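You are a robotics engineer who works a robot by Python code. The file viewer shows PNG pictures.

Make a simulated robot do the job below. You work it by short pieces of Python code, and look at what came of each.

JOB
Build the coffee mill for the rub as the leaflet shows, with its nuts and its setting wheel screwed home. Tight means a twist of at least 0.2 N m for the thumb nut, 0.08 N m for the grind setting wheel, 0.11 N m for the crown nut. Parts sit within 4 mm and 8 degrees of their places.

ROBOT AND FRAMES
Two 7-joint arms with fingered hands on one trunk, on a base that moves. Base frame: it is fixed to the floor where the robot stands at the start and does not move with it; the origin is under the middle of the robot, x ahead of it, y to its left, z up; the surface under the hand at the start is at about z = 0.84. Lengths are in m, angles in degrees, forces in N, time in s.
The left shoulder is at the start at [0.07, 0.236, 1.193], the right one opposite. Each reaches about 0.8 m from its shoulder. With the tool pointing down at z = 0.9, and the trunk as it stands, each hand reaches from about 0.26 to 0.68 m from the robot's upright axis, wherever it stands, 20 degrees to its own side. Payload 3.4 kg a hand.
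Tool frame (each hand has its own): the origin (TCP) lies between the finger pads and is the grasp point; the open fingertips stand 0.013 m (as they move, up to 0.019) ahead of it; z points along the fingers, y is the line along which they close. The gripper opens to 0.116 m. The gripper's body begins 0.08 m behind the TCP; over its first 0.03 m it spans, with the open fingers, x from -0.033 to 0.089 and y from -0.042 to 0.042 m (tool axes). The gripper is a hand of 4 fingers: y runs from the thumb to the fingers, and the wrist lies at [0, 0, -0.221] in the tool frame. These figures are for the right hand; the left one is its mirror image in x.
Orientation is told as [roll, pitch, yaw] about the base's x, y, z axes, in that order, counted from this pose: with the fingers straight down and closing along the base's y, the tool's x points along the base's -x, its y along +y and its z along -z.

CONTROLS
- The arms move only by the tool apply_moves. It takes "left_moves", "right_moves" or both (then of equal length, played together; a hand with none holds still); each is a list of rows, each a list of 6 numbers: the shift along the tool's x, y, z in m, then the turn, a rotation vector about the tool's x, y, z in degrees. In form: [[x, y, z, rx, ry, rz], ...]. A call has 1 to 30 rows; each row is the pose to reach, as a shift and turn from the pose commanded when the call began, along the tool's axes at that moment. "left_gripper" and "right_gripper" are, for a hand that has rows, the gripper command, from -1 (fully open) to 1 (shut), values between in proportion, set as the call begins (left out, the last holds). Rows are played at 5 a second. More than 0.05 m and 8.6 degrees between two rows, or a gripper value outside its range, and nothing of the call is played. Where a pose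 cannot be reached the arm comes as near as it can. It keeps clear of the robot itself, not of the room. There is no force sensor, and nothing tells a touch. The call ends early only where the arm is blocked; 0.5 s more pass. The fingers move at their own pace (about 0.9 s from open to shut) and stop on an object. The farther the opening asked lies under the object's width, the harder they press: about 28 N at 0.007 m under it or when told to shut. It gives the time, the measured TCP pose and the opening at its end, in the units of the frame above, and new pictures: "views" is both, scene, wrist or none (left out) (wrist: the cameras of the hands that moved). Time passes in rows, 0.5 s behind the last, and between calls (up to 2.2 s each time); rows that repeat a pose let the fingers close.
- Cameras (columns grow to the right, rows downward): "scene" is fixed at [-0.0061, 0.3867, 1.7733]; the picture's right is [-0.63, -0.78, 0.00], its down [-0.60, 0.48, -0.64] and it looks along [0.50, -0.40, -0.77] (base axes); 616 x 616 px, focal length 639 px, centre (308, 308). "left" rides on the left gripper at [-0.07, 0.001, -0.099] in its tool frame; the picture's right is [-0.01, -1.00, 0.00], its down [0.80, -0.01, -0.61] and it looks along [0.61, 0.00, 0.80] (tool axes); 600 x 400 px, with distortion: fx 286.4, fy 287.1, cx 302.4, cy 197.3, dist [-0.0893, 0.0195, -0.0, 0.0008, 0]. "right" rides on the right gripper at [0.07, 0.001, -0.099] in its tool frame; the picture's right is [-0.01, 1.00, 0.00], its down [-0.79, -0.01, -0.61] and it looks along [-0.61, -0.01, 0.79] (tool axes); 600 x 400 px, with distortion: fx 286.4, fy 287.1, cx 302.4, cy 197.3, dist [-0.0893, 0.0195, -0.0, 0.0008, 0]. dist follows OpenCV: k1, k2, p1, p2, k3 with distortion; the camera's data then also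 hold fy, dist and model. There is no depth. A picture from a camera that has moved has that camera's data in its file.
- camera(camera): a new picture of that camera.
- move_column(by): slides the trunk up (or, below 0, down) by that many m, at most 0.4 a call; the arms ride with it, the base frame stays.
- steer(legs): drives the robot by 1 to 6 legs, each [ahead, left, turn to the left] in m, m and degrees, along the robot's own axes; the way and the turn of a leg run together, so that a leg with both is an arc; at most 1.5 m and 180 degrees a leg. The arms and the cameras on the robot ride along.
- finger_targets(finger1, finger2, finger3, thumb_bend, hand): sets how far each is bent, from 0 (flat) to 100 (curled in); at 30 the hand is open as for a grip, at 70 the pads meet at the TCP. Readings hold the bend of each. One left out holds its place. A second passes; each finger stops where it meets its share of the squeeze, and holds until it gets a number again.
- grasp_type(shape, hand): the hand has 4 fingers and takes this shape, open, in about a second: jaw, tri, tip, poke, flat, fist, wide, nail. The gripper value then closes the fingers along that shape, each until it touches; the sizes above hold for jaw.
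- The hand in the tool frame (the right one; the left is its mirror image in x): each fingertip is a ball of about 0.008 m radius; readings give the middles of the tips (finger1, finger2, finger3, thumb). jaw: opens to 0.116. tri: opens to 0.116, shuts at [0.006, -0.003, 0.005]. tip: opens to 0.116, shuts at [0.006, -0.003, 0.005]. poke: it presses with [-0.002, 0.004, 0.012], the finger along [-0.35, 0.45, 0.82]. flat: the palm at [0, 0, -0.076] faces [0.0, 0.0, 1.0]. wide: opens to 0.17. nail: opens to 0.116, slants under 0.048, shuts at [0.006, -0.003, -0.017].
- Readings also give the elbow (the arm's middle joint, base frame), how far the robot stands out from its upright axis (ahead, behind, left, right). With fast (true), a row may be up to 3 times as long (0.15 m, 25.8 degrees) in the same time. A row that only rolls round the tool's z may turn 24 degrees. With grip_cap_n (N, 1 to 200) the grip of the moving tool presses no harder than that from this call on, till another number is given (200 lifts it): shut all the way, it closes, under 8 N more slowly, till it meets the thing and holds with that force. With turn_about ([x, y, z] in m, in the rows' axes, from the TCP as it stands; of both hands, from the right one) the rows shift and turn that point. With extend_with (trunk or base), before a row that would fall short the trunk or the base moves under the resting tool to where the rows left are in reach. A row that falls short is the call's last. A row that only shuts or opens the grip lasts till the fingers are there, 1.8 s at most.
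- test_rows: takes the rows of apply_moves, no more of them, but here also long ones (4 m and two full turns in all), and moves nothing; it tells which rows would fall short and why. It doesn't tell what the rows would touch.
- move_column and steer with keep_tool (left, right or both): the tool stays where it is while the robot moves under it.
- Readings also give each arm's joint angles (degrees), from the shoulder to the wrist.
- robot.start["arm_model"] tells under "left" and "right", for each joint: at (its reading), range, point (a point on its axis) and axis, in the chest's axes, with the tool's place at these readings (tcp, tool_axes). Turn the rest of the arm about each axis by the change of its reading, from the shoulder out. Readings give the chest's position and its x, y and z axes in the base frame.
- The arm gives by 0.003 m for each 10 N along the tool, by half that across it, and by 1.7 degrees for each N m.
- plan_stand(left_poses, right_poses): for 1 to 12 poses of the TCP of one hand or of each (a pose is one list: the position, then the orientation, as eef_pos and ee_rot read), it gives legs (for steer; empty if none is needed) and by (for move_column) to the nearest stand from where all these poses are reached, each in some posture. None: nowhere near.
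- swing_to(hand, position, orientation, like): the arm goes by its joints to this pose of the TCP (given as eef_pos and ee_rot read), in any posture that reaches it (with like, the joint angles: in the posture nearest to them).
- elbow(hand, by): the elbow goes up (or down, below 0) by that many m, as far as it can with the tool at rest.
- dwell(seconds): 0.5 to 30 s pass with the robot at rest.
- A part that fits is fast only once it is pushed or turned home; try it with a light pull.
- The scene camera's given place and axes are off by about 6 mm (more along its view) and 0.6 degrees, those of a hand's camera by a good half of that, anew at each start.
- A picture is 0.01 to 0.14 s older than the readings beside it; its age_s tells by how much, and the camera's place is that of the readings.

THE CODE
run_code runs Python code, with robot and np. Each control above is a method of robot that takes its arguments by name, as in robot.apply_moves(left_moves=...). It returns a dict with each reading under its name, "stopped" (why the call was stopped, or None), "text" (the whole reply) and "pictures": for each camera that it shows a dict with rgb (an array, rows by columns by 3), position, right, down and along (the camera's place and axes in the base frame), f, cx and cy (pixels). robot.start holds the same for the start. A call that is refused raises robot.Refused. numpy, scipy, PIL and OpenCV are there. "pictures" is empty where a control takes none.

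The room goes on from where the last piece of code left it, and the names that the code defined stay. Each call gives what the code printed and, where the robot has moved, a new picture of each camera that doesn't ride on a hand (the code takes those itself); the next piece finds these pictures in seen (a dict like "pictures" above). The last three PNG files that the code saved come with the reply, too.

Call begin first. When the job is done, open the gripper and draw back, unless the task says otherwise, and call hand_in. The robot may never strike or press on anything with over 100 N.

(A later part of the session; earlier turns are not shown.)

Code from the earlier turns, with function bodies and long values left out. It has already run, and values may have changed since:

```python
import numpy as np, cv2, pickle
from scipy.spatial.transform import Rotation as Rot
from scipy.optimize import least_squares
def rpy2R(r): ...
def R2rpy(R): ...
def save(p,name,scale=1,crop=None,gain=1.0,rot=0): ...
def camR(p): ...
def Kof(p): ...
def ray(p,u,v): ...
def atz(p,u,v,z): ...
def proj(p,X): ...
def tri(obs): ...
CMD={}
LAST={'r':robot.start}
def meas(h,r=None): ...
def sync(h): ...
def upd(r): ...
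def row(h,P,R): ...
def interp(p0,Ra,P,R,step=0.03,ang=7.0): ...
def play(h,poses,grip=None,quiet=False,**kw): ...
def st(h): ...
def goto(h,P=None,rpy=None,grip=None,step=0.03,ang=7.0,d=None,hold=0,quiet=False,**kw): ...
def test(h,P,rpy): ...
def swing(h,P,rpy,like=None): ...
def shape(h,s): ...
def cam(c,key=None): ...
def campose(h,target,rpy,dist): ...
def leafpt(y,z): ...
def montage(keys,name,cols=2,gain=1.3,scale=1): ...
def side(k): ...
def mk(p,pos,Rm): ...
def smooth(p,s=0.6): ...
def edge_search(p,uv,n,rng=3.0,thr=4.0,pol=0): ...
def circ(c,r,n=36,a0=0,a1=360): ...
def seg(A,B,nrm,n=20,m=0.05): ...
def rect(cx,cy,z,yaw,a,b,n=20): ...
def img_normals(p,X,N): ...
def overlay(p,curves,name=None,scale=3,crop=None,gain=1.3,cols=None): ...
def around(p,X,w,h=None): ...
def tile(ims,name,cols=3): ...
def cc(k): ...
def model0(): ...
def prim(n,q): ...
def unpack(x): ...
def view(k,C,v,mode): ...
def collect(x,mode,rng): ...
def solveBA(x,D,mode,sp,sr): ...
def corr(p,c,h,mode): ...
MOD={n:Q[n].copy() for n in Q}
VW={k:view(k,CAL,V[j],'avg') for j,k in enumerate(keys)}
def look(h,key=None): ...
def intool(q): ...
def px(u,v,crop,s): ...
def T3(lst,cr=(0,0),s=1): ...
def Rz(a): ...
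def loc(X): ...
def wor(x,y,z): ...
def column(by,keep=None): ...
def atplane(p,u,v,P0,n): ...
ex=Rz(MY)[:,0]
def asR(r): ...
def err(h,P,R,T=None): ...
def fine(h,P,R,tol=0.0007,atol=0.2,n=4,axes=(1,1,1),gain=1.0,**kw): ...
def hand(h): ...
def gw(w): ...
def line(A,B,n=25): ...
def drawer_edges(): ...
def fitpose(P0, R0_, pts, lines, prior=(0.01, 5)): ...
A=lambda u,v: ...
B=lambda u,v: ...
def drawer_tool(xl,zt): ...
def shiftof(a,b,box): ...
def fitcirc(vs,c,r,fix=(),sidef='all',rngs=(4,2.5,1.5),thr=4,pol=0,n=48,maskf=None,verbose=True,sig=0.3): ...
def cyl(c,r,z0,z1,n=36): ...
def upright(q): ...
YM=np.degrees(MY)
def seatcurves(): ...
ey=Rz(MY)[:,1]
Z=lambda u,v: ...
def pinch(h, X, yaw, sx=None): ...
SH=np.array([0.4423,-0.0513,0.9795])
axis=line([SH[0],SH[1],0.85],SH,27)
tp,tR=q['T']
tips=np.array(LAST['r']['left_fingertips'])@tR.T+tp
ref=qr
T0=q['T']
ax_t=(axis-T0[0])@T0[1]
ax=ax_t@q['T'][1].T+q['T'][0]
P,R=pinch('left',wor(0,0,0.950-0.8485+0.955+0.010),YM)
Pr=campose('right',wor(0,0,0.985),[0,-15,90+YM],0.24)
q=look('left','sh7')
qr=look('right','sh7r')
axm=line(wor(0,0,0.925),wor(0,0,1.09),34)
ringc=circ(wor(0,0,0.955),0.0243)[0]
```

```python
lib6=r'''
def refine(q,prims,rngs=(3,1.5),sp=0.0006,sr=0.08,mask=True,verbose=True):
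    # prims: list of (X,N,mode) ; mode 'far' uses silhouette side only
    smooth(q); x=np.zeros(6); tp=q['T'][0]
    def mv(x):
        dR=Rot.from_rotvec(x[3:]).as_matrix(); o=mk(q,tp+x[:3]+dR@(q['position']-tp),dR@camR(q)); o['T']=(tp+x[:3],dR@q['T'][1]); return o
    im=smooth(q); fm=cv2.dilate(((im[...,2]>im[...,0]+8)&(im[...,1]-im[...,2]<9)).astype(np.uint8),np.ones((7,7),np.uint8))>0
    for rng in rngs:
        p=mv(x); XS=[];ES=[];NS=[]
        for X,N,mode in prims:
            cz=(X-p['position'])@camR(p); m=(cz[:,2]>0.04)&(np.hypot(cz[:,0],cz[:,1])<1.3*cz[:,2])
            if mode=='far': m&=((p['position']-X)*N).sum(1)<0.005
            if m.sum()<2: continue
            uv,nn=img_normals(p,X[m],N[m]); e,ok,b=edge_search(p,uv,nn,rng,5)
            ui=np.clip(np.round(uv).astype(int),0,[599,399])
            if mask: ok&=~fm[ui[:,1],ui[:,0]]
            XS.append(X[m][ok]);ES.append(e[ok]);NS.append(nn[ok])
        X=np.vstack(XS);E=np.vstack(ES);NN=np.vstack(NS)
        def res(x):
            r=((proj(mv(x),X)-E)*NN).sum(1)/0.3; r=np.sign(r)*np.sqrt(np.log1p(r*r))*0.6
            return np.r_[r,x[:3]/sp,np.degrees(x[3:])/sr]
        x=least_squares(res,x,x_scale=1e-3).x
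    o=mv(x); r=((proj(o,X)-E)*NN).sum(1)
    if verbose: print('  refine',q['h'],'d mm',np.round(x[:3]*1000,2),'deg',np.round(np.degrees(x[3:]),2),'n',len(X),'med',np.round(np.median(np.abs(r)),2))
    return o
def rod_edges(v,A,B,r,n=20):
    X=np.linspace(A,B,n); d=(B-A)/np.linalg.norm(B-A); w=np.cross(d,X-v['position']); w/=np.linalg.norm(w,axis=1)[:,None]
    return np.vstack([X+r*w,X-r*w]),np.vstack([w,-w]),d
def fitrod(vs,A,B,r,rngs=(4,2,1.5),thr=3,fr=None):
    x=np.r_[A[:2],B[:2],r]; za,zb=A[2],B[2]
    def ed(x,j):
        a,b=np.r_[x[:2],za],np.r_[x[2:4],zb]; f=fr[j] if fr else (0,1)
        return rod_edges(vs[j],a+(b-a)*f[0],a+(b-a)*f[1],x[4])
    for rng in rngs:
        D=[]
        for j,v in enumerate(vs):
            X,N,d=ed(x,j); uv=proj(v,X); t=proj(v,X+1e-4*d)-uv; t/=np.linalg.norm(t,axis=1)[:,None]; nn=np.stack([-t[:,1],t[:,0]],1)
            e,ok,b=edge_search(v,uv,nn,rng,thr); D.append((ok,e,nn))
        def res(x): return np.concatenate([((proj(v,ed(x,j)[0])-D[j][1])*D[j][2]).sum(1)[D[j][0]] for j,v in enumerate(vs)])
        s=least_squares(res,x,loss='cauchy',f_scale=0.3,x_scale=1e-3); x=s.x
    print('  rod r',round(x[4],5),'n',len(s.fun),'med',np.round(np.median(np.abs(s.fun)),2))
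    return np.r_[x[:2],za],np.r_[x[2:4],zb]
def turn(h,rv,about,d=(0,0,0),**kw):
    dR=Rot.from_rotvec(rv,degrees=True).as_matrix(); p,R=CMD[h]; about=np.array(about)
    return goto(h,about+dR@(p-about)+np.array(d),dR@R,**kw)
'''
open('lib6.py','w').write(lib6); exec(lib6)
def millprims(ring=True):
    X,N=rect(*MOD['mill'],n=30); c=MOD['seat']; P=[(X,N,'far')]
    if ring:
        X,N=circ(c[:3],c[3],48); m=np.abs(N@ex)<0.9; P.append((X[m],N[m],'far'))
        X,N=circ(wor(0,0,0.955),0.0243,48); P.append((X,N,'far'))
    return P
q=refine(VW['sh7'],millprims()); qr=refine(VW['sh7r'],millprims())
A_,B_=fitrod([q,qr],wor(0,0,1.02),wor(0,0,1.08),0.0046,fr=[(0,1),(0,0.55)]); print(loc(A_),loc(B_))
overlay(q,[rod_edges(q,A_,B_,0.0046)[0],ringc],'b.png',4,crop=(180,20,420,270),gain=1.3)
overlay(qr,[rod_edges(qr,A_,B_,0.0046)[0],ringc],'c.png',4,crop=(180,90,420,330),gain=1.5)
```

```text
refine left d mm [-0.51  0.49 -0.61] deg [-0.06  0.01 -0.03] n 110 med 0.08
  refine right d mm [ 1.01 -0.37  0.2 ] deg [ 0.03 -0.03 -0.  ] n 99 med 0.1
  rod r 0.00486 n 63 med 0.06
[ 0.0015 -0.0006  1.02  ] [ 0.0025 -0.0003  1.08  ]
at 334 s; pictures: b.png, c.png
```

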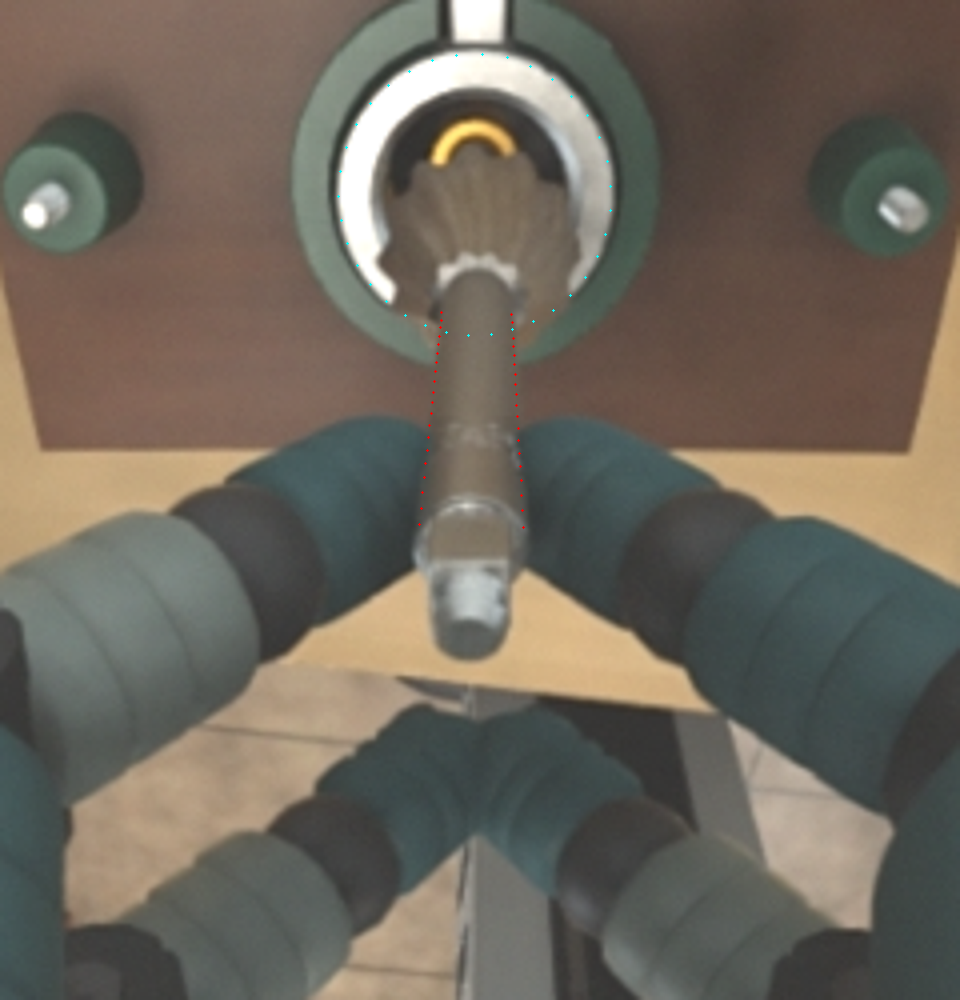

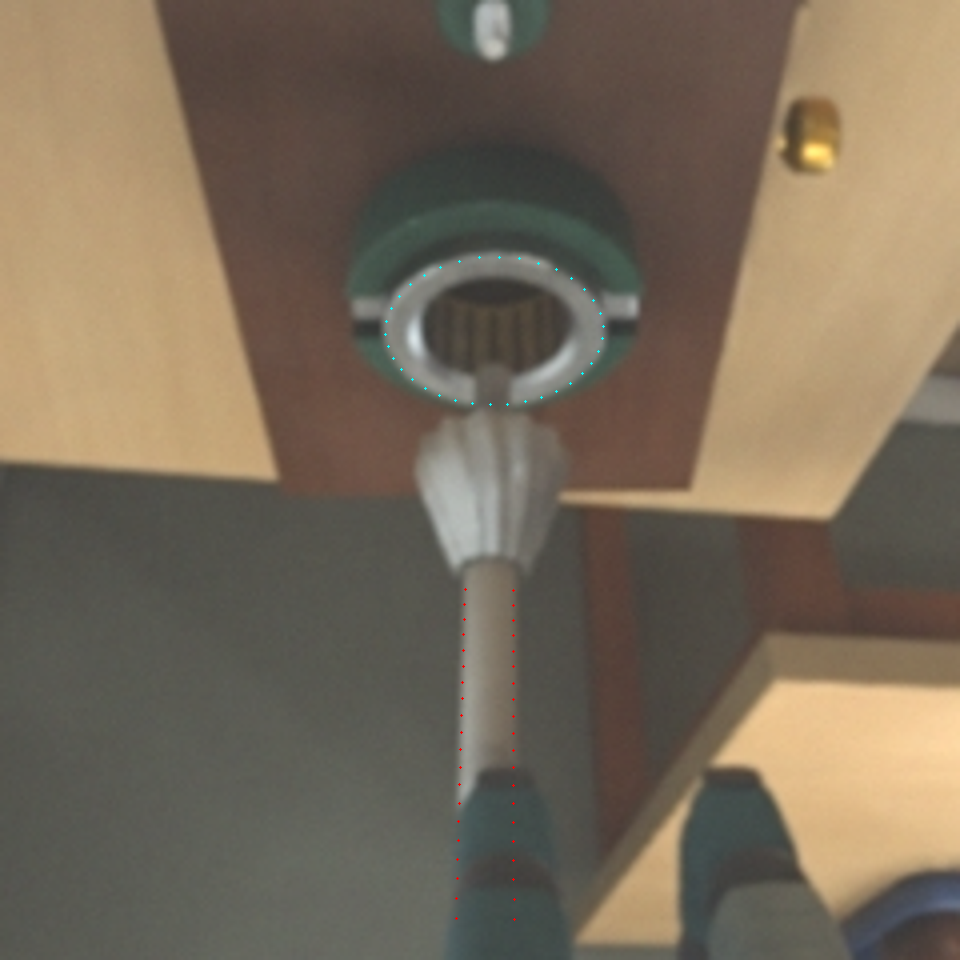

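```python
def rodcheck(zpin,show=True):
    q=refine(look('left','shl'),millprims(False)); qr=refine(look('right','shr'),millprims(False))
    A_,B_=fitrod([q,qr],wor(0,0,zpin-0.046),wor(0,0,zpin+0.012),0.0048,fr=[(0,1),(0,0.55)]); print(loc(A_),loc(B_))
    if show:
        overlay(q,[rod_edges(q,A_,B_,0.0048)[0],ringc],'b.png',4,crop=(180,20,420,270),gain=1.3)
        overlay(qr,[rod_edges(qr,A_,B_,0.0048)[0],ringc],'c.png',4,crop=(180,90,420,330),gain=1.5)
    return A_,B_
def straighten(A_,B_,g=1.0,dz=0):
    d=(B_-A_)/np.linalg.norm(B_-A_); rv=np.degrees(np.cross(d,[0,0,1]))*g; off=(wor(0,0,A_[2])-A_)*g
    turn('left',rv,A_,off+[0,0,dz],step=0.005,hold=1)
straighten(A_,B_,dz=-0.012)
A_,B_=rodcheck(1.055,False)
straighten(A_,B_,0.7,dz=-0.024)
A_,B_=rodcheck(1.031)
```

```text
left t 335.0 pos [0.4123 0.1663 1.0587] rot [0.2, -0.9, 7.5] dp_mm [-1.7 -0.1  1.2] drot [-0.2 -0.1 -0.2] w 0.0034 q [119.3, 49.0, -109.1, 117.2, -72.7, 84.7, -18.2]
  refine left d mm [ 0.07 -0.22 -0.38] deg [-0.02  0.   -0.01] n 64 med 0.05
  refine right d mm [ 0.99 -0.06  0.34] deg [ 0.02 -0.05 -0.  ] n 72 med 0.08
  rod r 0.00486 n 57 med 0.04
[-0.0001 -0.0011  1.009 ] [-0.     -0.0011  1.067 ]
left t 336.3 pos [0.4128 0.1663 1.0347] rot [0.3, -0.8, 7.5] dp_mm [-1.2 -0.9  1.3] drot [-0.1  0.1 -0.2] w 0.0034 q [116.8, 49.4, -110.6, 118.2, -75.8, 82.3, -17.7]
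  refine left d mm [ 0.07  0.86 -0.09] deg [ 0.04 -0.   -0.  ] n 57 med 0.07
  refine right d mm [0.94 0.04 0.28] deg [ 0.03 -0.05 -0.01] n 72 med 0.08
  rod r 0.00492 n 64 med 0.14
[0.0005 0.0007 0.985 ] [0.001  0.0005 1.043 ]
at 336 s; pictures: scene, b.png, c.png
```

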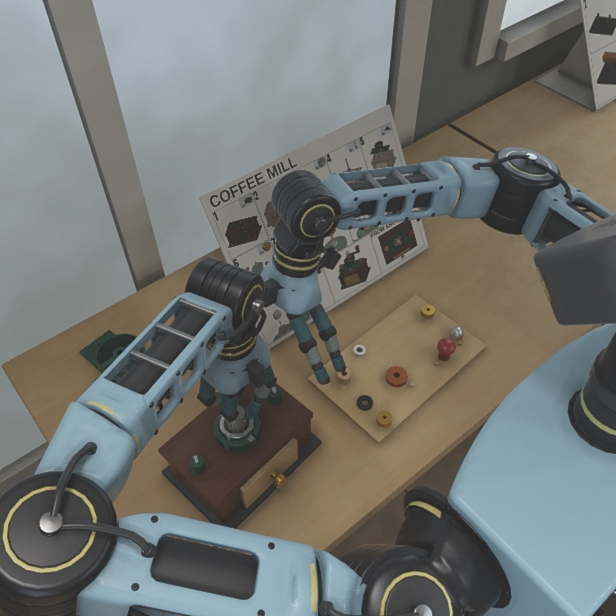

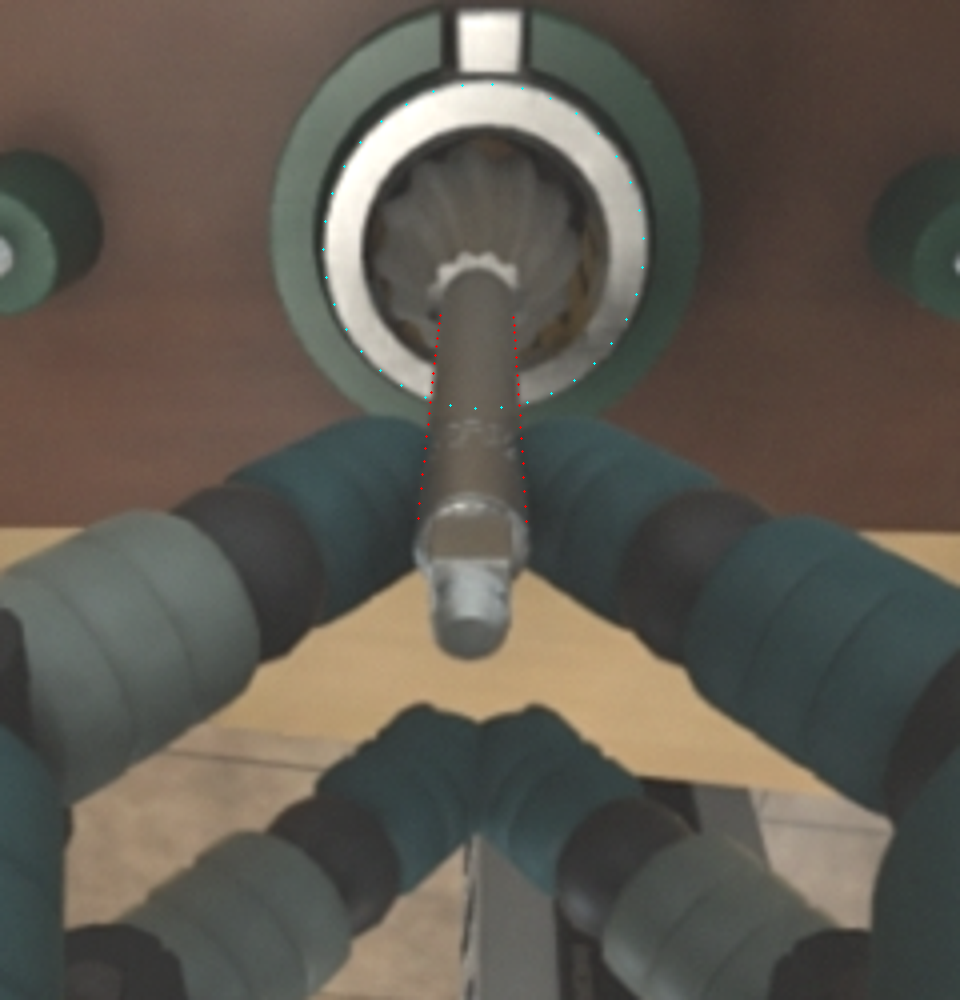

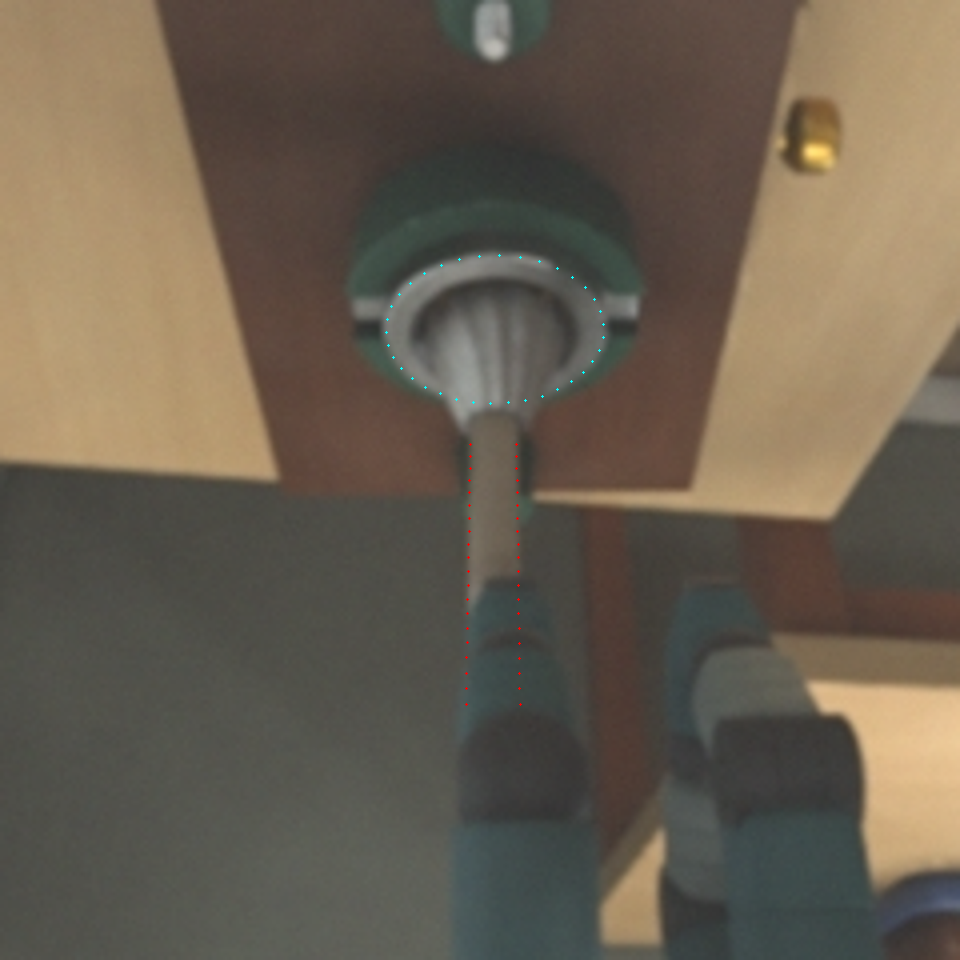

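```python
ref=look('left')
goto('left',d=-ey*0.0005-ex*0.0002,quiet=True)
for i in range(10):
    goto('left',d=[0,0,-0.003],step=0.0015,hold=1,quiet=True)
    q=look('left'); s_=shiftof(ref,q,(285,145,310,182)); q2=refine(q,millprims(True),verbose=False)
    print(i,'cmd z',round(CMD['left'][0][2],4),'meas',loc(q['T'][0]),'ref',loc(q2['T'][0]),'slip px',s_)
    if s_ is None or np.abs(s_[:2]).max()>1.0 or q2['T'][0][2]-CMD['left'][0][2]>0.0035: break
A_,B_=rodcheck(q2['T'][0][2]-0.0045)
```

```text
0 cmd z 1.0304 meas [-0.0221  0.      1.0328] ref [-0.0218  0.0004  1.0324] slip px [-0.167 -0.37   0.978]
1 cmd z 1.0274 meas [-0.0207 -0.0004  1.0297] ref [-0.0212  0.0003  1.0296] slip px [ 0.082 -0.315  0.98 ]
2 cmd z 1.0244 meas [-0.0221 -0.0002  1.0264] ref [-0.0215  0.0001  1.026 ] slip px [-0.042 -0.18   0.988]
3 cmd z 1.0214 meas [-0.021   0.0015  1.0217] ref [-0.021   0.0009  1.0225] slip px [-0.209 -0.329  0.974]
4 cmd z 1.0184 meas [-0.0217  0.001   1.0202] ref [-0.0213  0.0002  1.02  ] slip px [ 0.024 -0.176  0.979]
5 cmd z 1.0154 meas [-0.0217 -0.0001  1.0161] ref [-0.0206  0.0001  1.0163] slip px [-0.052 -0.312  0.961]
6 cmd z 1.0124 meas [-0.0209 -0.0002  1.0138] ref [-0.0209  0.0005  1.0139] slip px [ 0.053 -0.231  0.946]
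7 cmd z 1.0094 meas [-0.0216  0.0008  1.0113] ref [-0.0209  0.0005  1.0115] slip px [ 0.038 -0.184  0.925]
8 cmd z 1.0064 meas [-0.0216 -0.0002  1.0107] ref [-0.0209  0.      1.0105] slip px [0.903 0.34  0.901]
  refine left d mm [ 0.73  0.05 -0.17] deg [-0.   -0.01 -0.03] n 58 med 0.06
  refine right d mm [ 0.94 -0.02  0.34] deg [ 0.03 -0.04 -0.01] n 68 med 0.09
  rod r 0.00496 n 59 med 0.17
[ 0.0005 -0.0003  0.96  ] [ 0.0011 -0.0004  1.018 ]
at 344 s; pictures: scene, b.png, c.png
```

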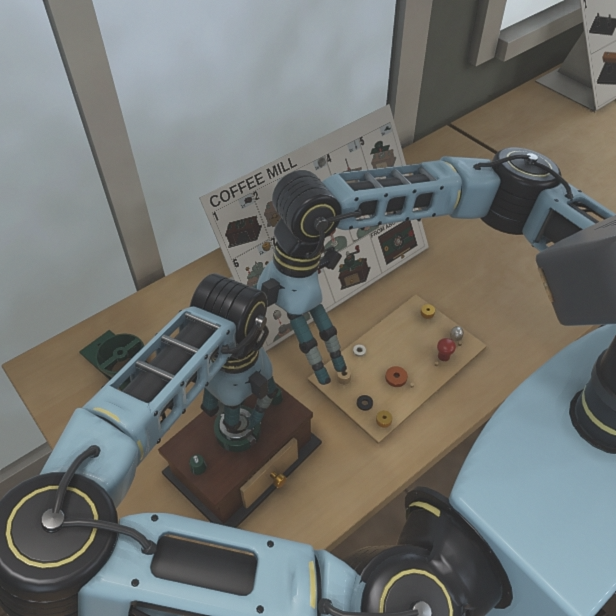

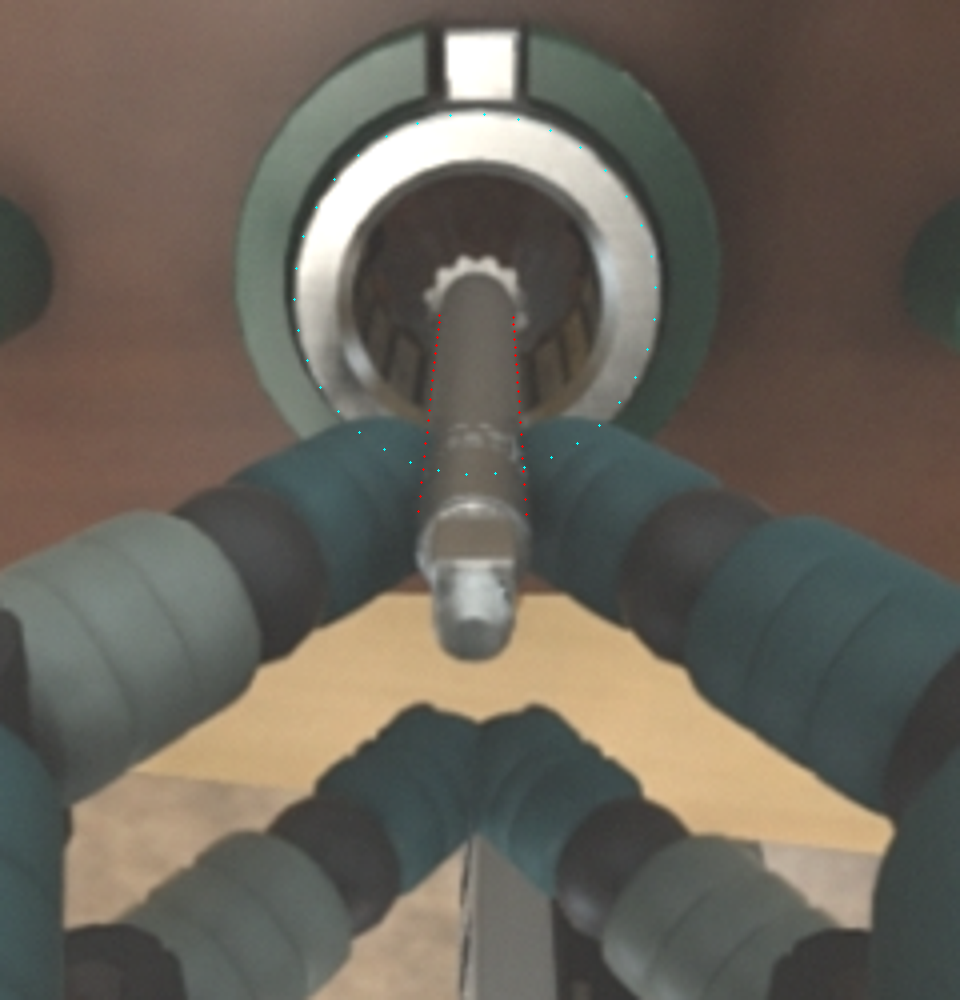

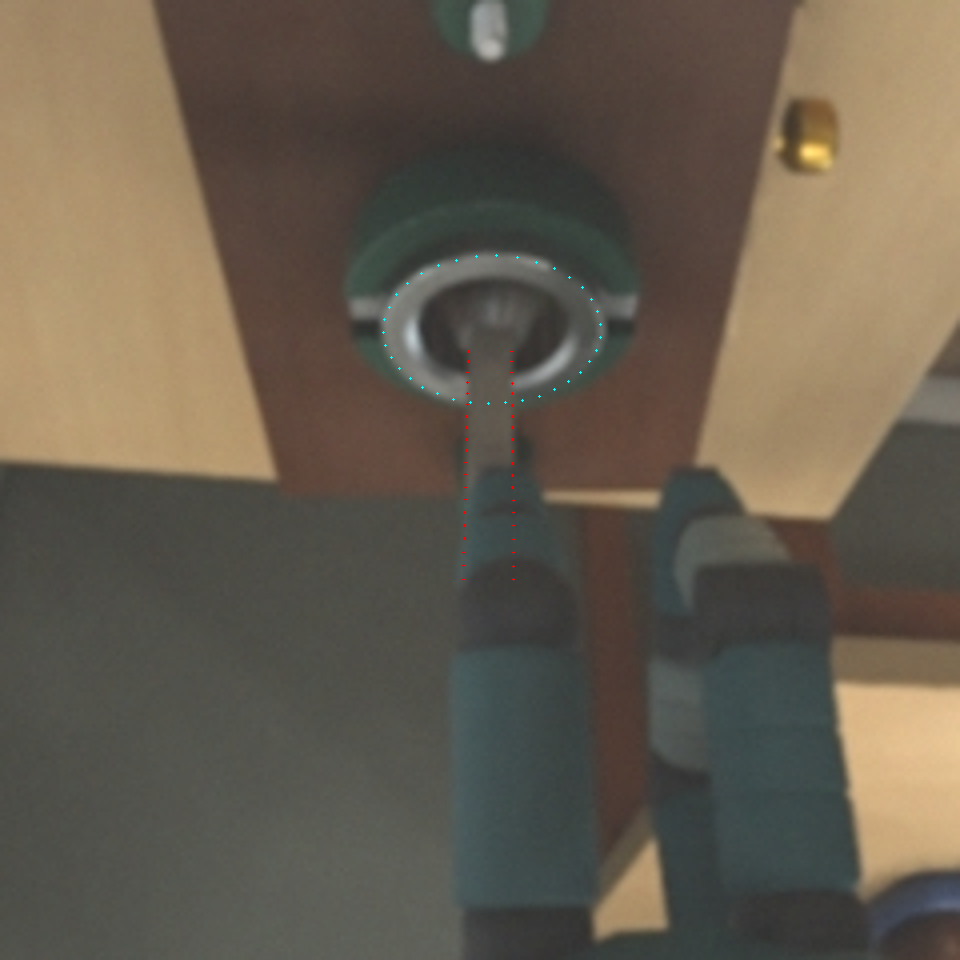

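```python
goto('left',d=[0,0,0.002],hold=1,quiet=True)
goto('left',grip=gw(0.02),hold=2,quiet=True); goto('left',grip=gw(0.05),hold=2,quiet=True)
goto('left',d=[0,0,0.045],step=0.01,hold=1)
q=refine(look('left','sh8'),millprims()); qr=refine(look('right','sh8r'),millprims())
A_,B_=fitrod([q,qr],wor(0,0,0.965),wor(0,0,1.018),0.0048); print(loc(A_),loc(B_))
overlay(q,[rod_edges(q,A_,B_,0.0048)[0],ringc],'b.png',6,crop=around(q,wor(0,0,1.0),70),gain=1.3)
overlay(qr,[rod_edges(qr,A_,B_,0.0048)[0],ringc],'c.png',4,crop=(180,90,420,330),gain=1.5)
```

```text
left t 348.4 pos [0.4123 0.1673 1.0559] rot [0.3, -1.0, 7.5] dp_mm [-1.5  0.6  2.5] drot [-0.1 -0.1 -0.2] w 0.0496 q [119.8, 49.0, -109.7, 117.3, -72.6, 84.4, -18.4]
  refine left d mm [-0.01 -0.23  0.07] deg [-0.11 -0.01 -0.01] n 121 med 0.09
  refine right d mm [ 0.96 -0.22  0.27] deg [ 0.03 -0.04  0.  ] n 98 med 0.12
  rod r 0.00497 n 72 med 0.11
[-0.      0.0003  0.965 ] [-0.0002  0.0002  1.018 ]
at 348 s; pictures: scene, b.png, c.png
```

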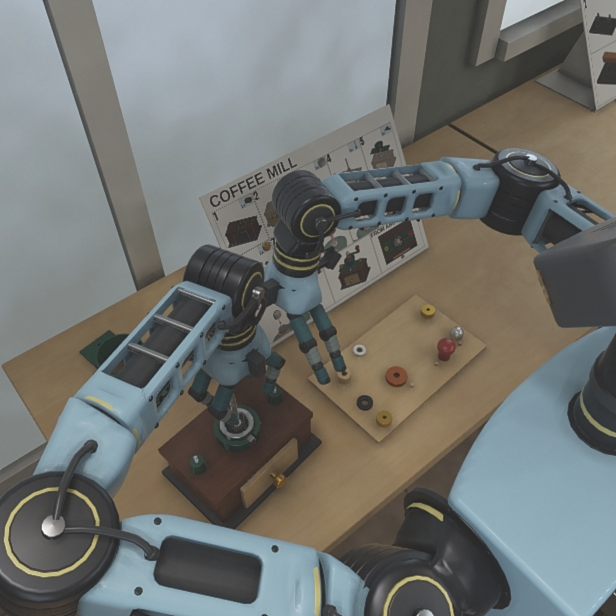

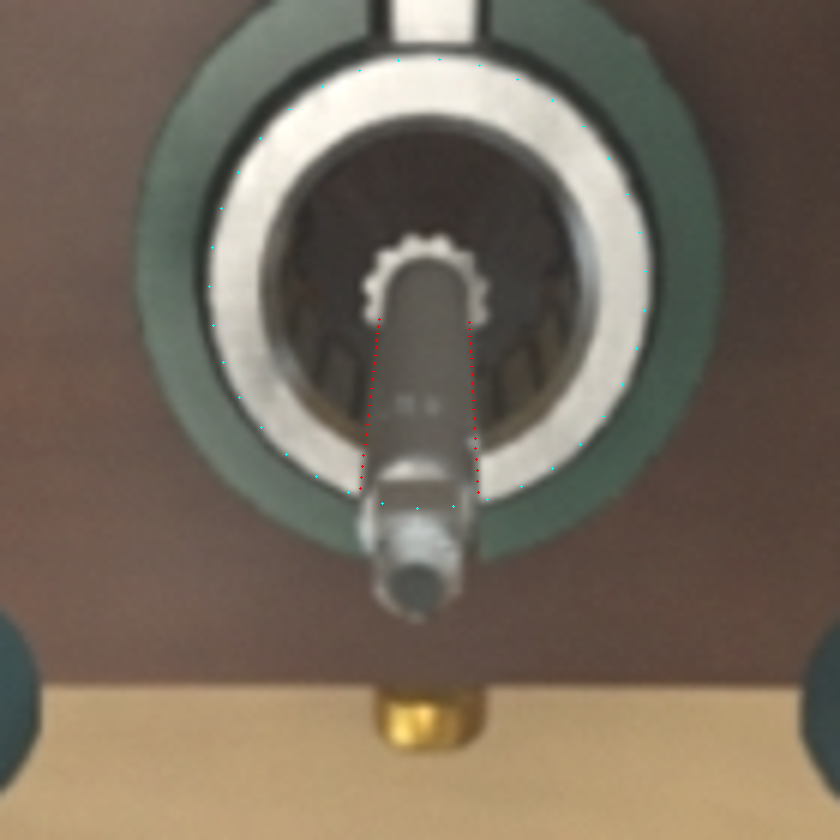

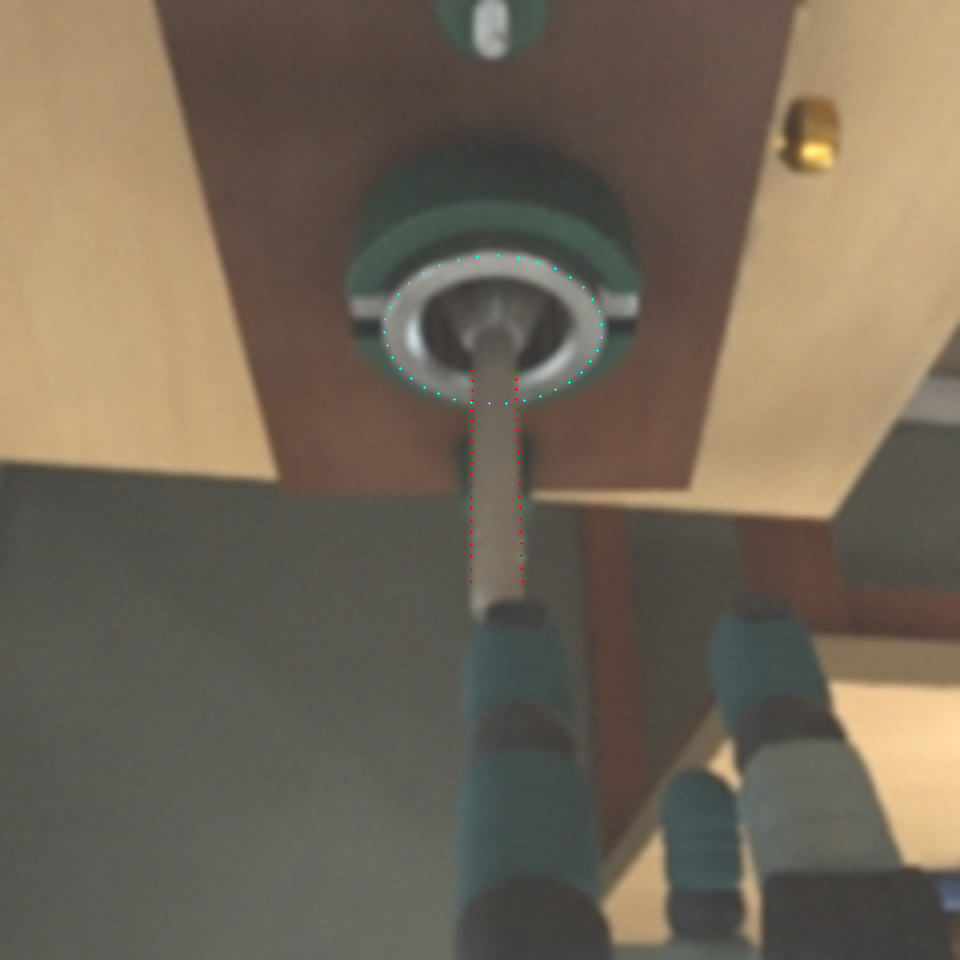

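```python
goto('left',d=[0,0,0.04],quiet=True); shape('left','wide')
goto('right',[0.43,-0.15,1.07],[0,-5,95],quiet=True)
goto('left',[0.55,0.25,1.09],[0,-20,0],quiet=True)
for i,(t,rpy,d) in enumerate([([0.705,0.226,0.87],[0,-33,0],0.22),([0.70,0.226,0.87],[15,-25,-30],0.24)]):
    P=campose('left',t,rpy,d); print(P)
    r=test('left',P,rpy)
    if 'every row' not in r['text']: continue
    goto('left',P,rpy,hold=2)
    q=look('left','hb%d'%i); save(q,'%s.png'%'ab'[i],3,crop=(130,30,470,370),gain=1.3)
```

```text
[0.7181 0.225  0.9677]
every row is in reach
left fingertips at the last pose, as now bent (base frame): [[0.728, 0.315, 0.989], [0.694, 0.32, 0.971], [0.693, 0.13, 0.971], [0.726, 0.132, 0.991]]
left t 356.8 pos [0.7183 0.2232 0.9686] rot [-0.1, -33.0, -0.1] dp_mm [ 0.2 -1.8  0.9] drot [-0.1  0.  -0.2] w 0.1676 q [95.2, 29.3, -110.8, 61.3, -97.9, 48.6, -50.5]
[0.7158 0.1887 0.9814]
every row is in reach
left fingertips at the last pose, as now bent (base frame): [[0.76, 0.26, 1.021], [0.73, 0.282, 1.01], [0.656, 0.113, 0.965], [0.687, 0.097, 0.981]]
left t 358.0 pos [0.715  0.1884 0.9832] rot [14.8, -25.2, -30.2] dp_mm [-0.8 -0.3  1.8] drot [-0.3 -0.1 -0.3] w 0.1676 q [96.2, 22.5, -109.6, 55.7, -93.8, 55.4, -78.8]
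at 358 s; pictures: scene, a.png, b.png
```

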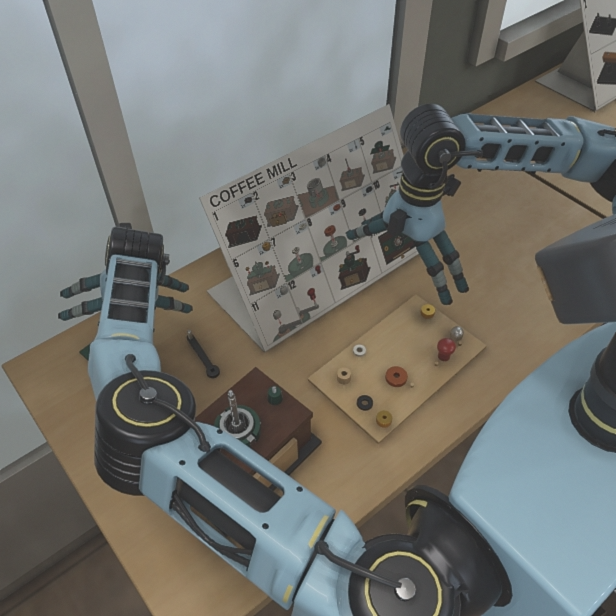

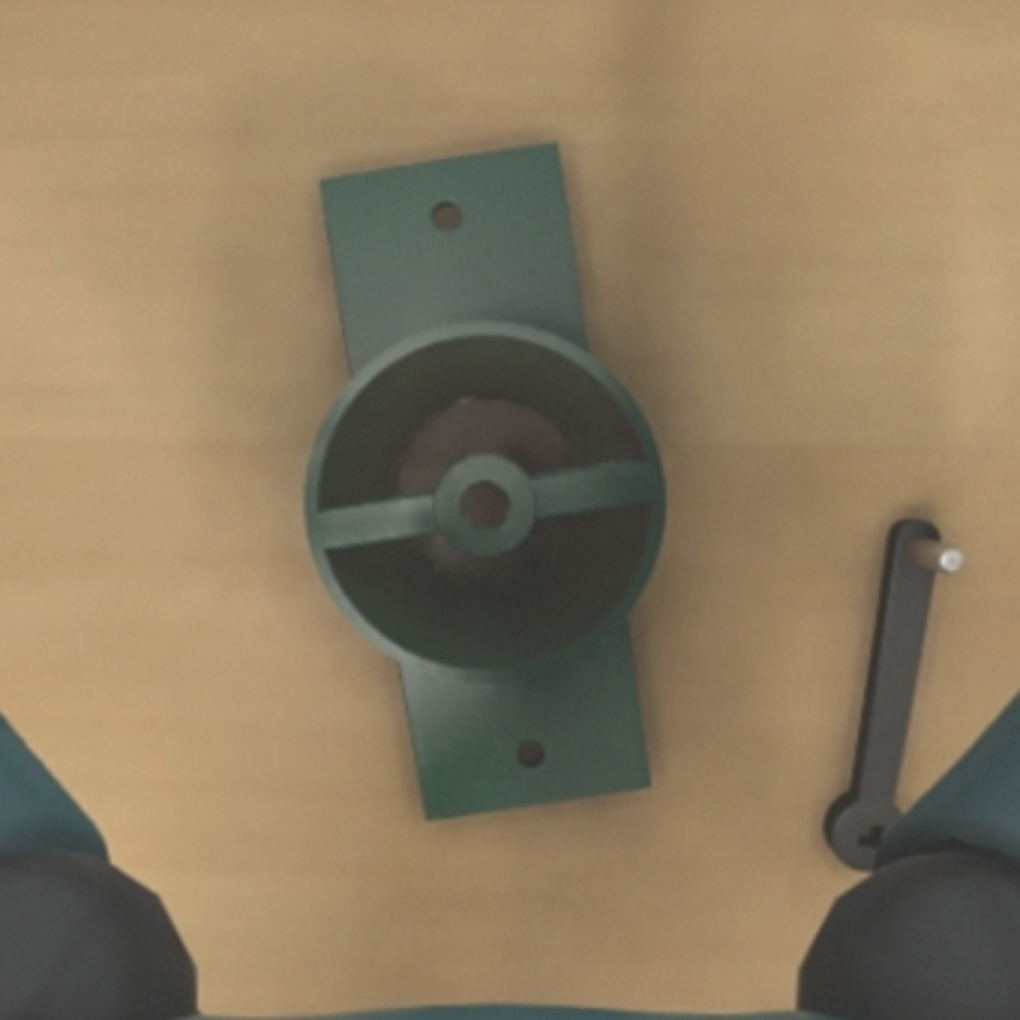

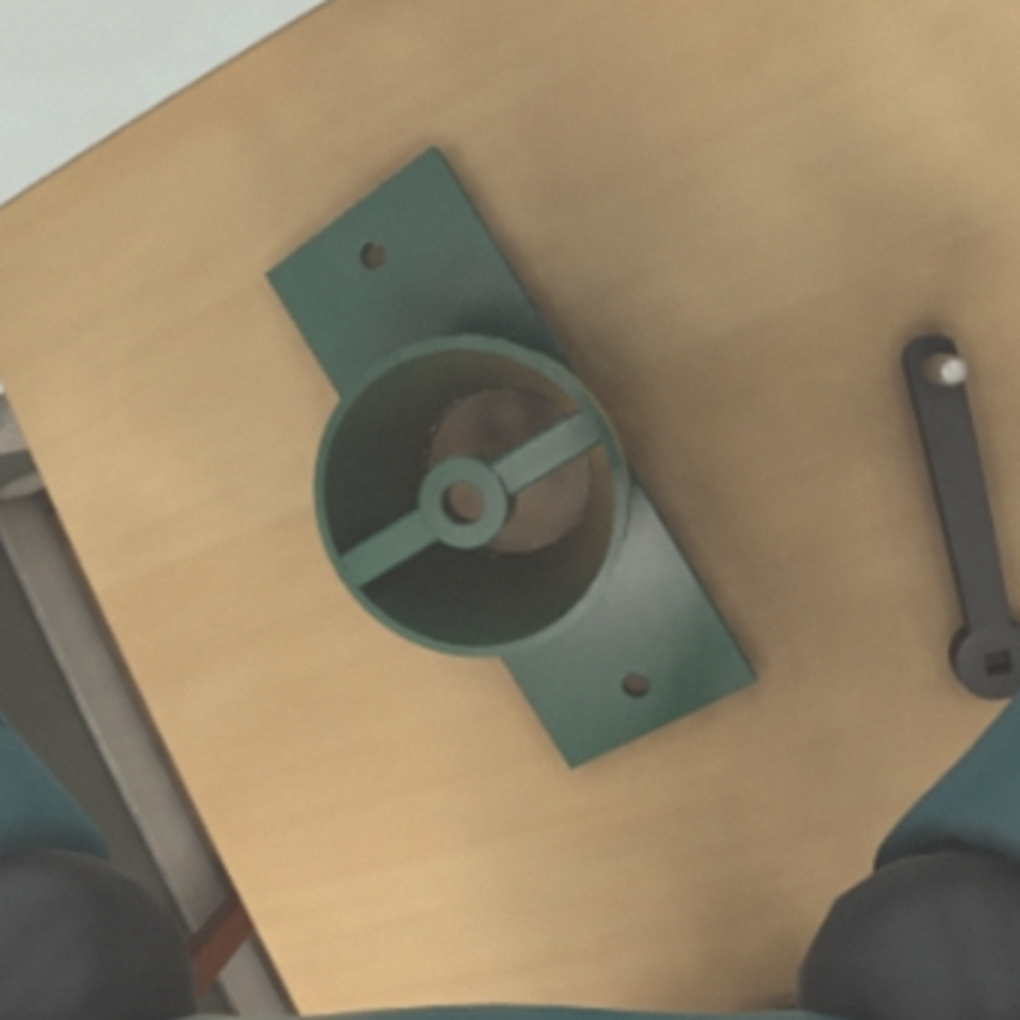

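```python
c3=(130,30)
def P2(a,b,extra=()): return tri([(VW['hb0'],*px(*a,c3,3)),(VW['hb1'],*px(*b,c3,3))]+list(extra))
hub=P2((485,504),(464,502),[(VW['h1'],514/2,281/2),(VW['h2'],491/2,297/2),(VW['cl1'],25,47),(VW['cr3'],24,101)]); print('hub',hub)
hf=P2((446,216),(372,255),[(VW['h1'],508/2,179/2),(VW['h2'],479/2,109/2)]); print('far hole',hf)
hn=P2((530,754),(636,685),[(VW['h1'],547/2,453/2),(VW['h2'],541/2,457/2),(VW['cl1'],133,85),(VW['cl4'],492,110)]); print('near hole',hn)
vs=[VW[k] for k in('hb0','hb1','h1','h2')]
RIM=fitcirc(vs+[VW['cl1'],VW['cr3']],[hub[0][0],hub[0][1],hub[0][2]-0.005],0.0425,sidef='far',rngs=(6,3,1.5))
HUB=fitcirc(vs,hub[0],0.0115,sidef='far',thr=2.5)
HOLE=fitcirc(vs,hub[0],0.0055,sidef='near',thr=2.5,rngs=(2,1.5))
h1_=fitcirc(vs,hf[0],0.004,sidef='near',rngs=(2,1.5)); h2_=fitcirc(vs,hn[0],0.004,sidef='near',rngs=(2,1.5))
d_=h1_[:3]-h2_[:3]; print(np.linalg.norm(d_),np.degrees(np.arctan2(d_[1],d_[0])),(h1_[:3]+h2_[:3])/2)
for n,(a,b) in {'c1':((320,180),(266,274)),'c2':((557,142),(436,146)),'c3':((651,786),(756,681)),'c4':((427,821),(573,770))}.items(): print(n,P2(a,b), atz(VW['hb0'],*px(*a,c3,3),0.845))
q=VW['cl5']; overlay(q,[circ(RIM[:3],RIM[3])[0],circ(HUB[:3],HUB[3])[0],circ([RIM[0],RIM[1],0.845],0.03)[0]],'a.png',8,crop=(355,205,465,305))
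```

```text
hub (array([0.7068, 0.228 , 0.8929]), [[0.7, 0.5], [-0.6, 0.3], [-0.5, -0.4], [0.2, -0.4], [0.0, -0.6], [0.5, 0.4]])
far hole (array([0.7843, 0.2408, 0.8427]), [[0.2, 0.2], [0.6, 0.0], [-0.4, -0.2], [-0.2, -0.3]])
near hole (array([0.6292, 0.2159, 0.8451]), [[0.5, 0.2], [-0.1, 0.4], [-0.1, 0.2], [-0.1, 0.0], [-1.0, -1.0], [-0.5, -0.7]])
  circ [0.7062 0.2303 0.8912 0.0402] n 138 med 0.32
  circ [0.7068 0.2283 0.8925 0.0116] n 121 med 0.17
  circ [0.7066 0.2286 0.8911 0.0059] n 103 med 0.2
  circ [0.7838 0.2406 0.8456 0.0043] n 88 med 0.17
  circ [0.6296 0.2162 0.8456 0.0043] n 103 med 0.09
0.15605198012884078 9.012420129940319 [0.7067 0.2284 0.8456]
c1 (array([0.7945, 0.2767, 0.8434]), [[0.0, 0.1], [-0.0, -0.0]]) [0.7941 0.2763 0.845 ]
c2 (array([0.8054, 0.2097, 0.8421]), [[0.0, 0.4], [-0.2, -0.3]]) [0.8048 0.2098 0.845 ]
c3 (array([0.6193, 0.1804, 0.845 ]), [[-0.0, 0.0], [-0.0, -0.0]]) [0.6194 0.1804 0.845 ]
c4 (array([0.6071, 0.2473, 0.8423]), [[-0.0, 0.2], [-0.0, -0.2]]) [0.6085 0.247  0.845 ]
at 358 s; pictures: a.png
```

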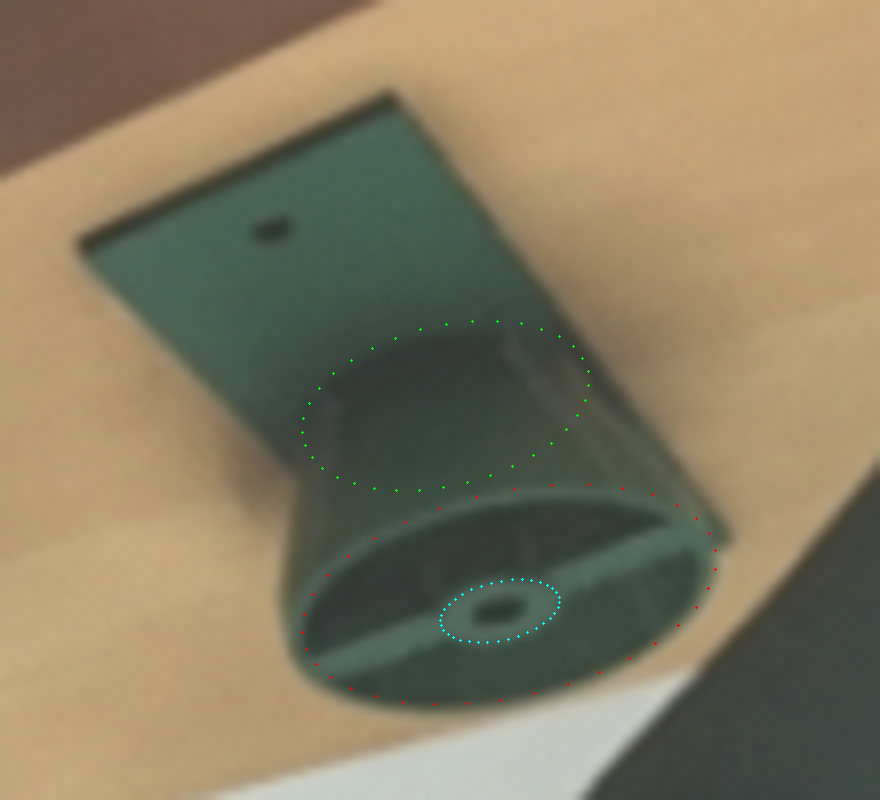

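```python
RIM=fitcirc(vs+[VW['cl1'],VW['cr3'],VW['cl5']],[0.7067,0.2284,0.8885],0.042,fix='xy',sidef='far',rngs=(2.5,1.5))
goto('left',[0.60,0.23,1.02],[0,-10,40],quiet=True)
goto('left',[0.58,0.23,1.0],[0,0,99])
def drive(legs):
    b0=np.array(LAST['r']['robot x, y, heading']); old={h:meas(h) for h in CMD}
    r=upd(robot.steer(legs=legs)); print(r['stopped'],b0,r['robot x, y, heading'])
    for h in CMD:
        p,R=meas(h); dR=R@old[h][1].T
        CMD[h]=(p+dR@(CMD[h][0]-old[h][0]),dR@CMD[h][1]); st(h)
    return r
r=drive([[0.085,0,0]])
q=look('left','hb2')
def bridge_curves(P,R):
    X=np.vstack([circ([0,0,-0.0035],0.042)[0],circ([0,0,0],0.0116,20)[0],circ([0.078,0,-0.047],0.0043,10)[0],circ([-0.078,0,-0.047],0.0043,10)[0],rect(0,0,-0.047,0,0.094,0.034)[0]])
    return X@R.T+P
BP=np.array([0.7067,0.2284,0.8925]); BR=Rz(np.radians(9.0))
overlay(q,[bridge_curves(BP,BR),rect(*MOD['mill'])[0]],'a.png',2)
```

```text
circ [0.7067 0.2284 0.8911 0.042 ] n 160 med 0.17
left t 362.7 pos [0.5776 0.2314 1.0023] rot [-0.2, -0.2, 99.1] dp_mm [-2.4  1.4  2.3] drot [ 0.2 -0.2  0.1] w 0.1676 q [104.5, 34.5, -111.8, 70.4, -74.4, 81.4, 41.6]
None [-0.0009 -0.003  -0.    ] [0.0827, 0.0, -0.1]
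left t 364.5 pos [0.6607 0.2318 1.0031] rot [-0.3, -0.1, 98.9] dp_mm [-2.4  1.4  2.3] drot [ 0.2 -0.2  0.1] w 0.1676 q [104.5, 34.5, -111.8, 70.4, -74.4, 81.4, 41.5]
right t 364.5 pos [ 0.512  -0.1529  1.0701] rot [-0.2, -5.0, 95.1] dp_mm [-0.  -1.6 -0.1] drot [ 0.  -0.1  0.1] w 0.1679 q [91.0, 48.8, -76.6, 111.8, -81.6, 98.4, 59.1]
at 365 s; pictures: scene, a.png
```

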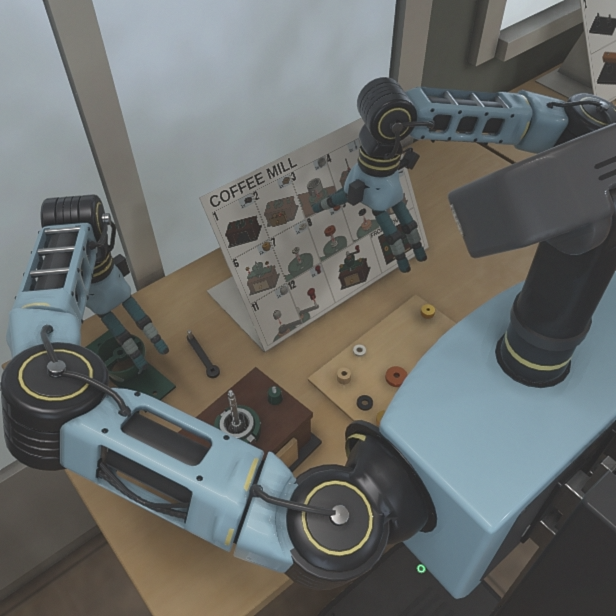

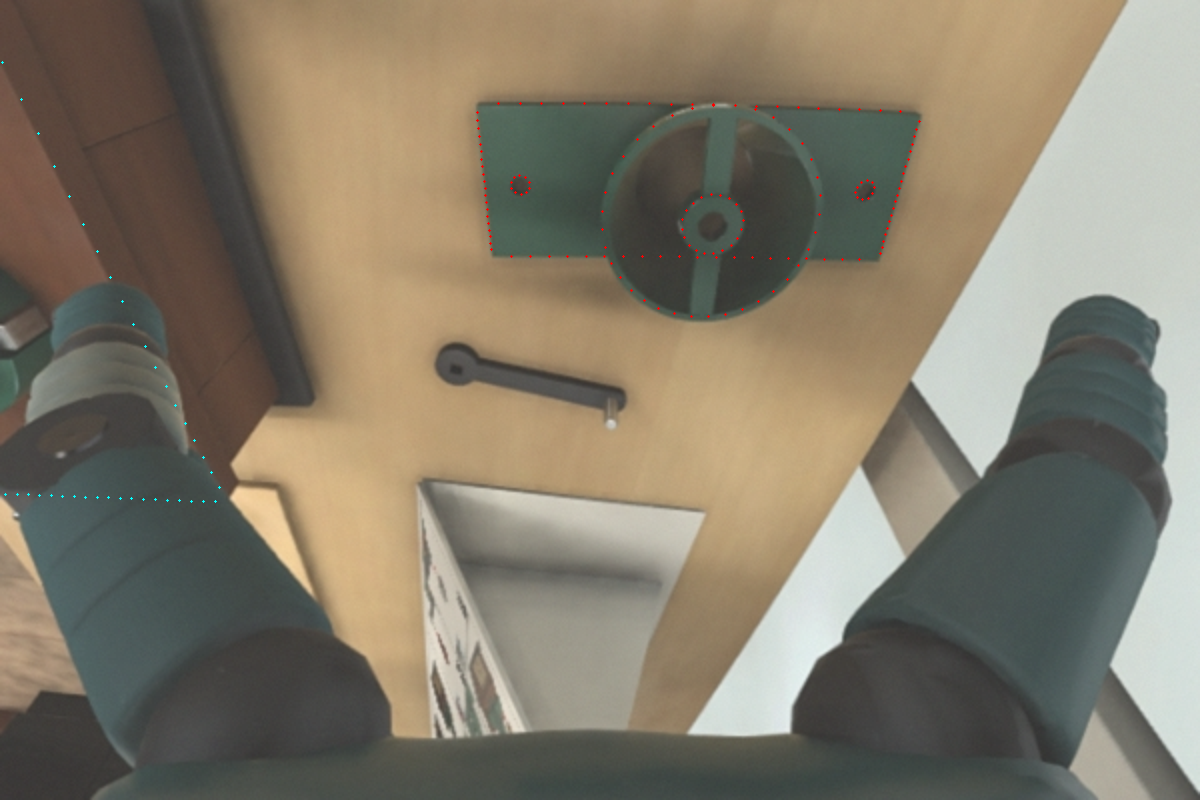

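```python
shape('left','jaw')
Rg=rpy2R([0,0,99.0]); Pg=np.array([0.7067,0.2284,0.8815])
r=test('left',Pg,Rg)
if 'every row' in r['text']:
    goto('left',Pg+[0,0,0.06],Rg,step=0.02,hold=1,grip=gw(0.105),quiet=True)
    goto('left',Pg+[0,0,0.028],Rg,step=0.01,hold=1)
    fine('left',Pg+[0,0,0.028],Rg,gain=0.7,n=2)
    goto('left',d=[0,0,-0.028],step=0.007,hold=1)
    q=look('left','hb3'); print(q['T'][0]-Pg)
    overlay(q,[bridge_curves(BP,BR)],'a.png',2)
```

```text
every row is in reach
left fingertips at the last pose, as now bent (base frame): [[0.637, 0.238, 0.879], [0.642, 0.2, 0.879], [0.775, 0.222, 0.879], [0.769, 0.259, 0.879]]
left t 368.4 pos [0.7074 0.2293 0.9106] rot [-0.2, -0.2, 98.9] dp_mm [0.7 0.9 1.1] drot [ 0.2 -0.2 -0.1] w 0.1048 q [90.3, 21.4, -111.4, 44.9, -74.6, 75.2, 30.4]
  fine left err mm [-1.1  0.4 -1.1] deg [-0.21  0.12  0.16]
  fine left err mm [-0.8 -0.6 -0.3] deg [-0.13  0.08 -0.41]
  fine left err mm [-0.7 -1.1 -0.9] deg [-0.21 -0.07  0.06]
left t 370.5 pos [0.7053 0.2291 0.8815] rot [0.1, -0.2, 98.9] dp_mm [-0.1  0.8  1. ] drot [ 0.4 -0.   0.1] w 0.1048 q [87.0, 20.1, -111.5, 42.2, -75.0, 72.9, 29.4]
[-0.0007  0.0007  0.0006]
at 371 s; pictures: scene, a.png
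```

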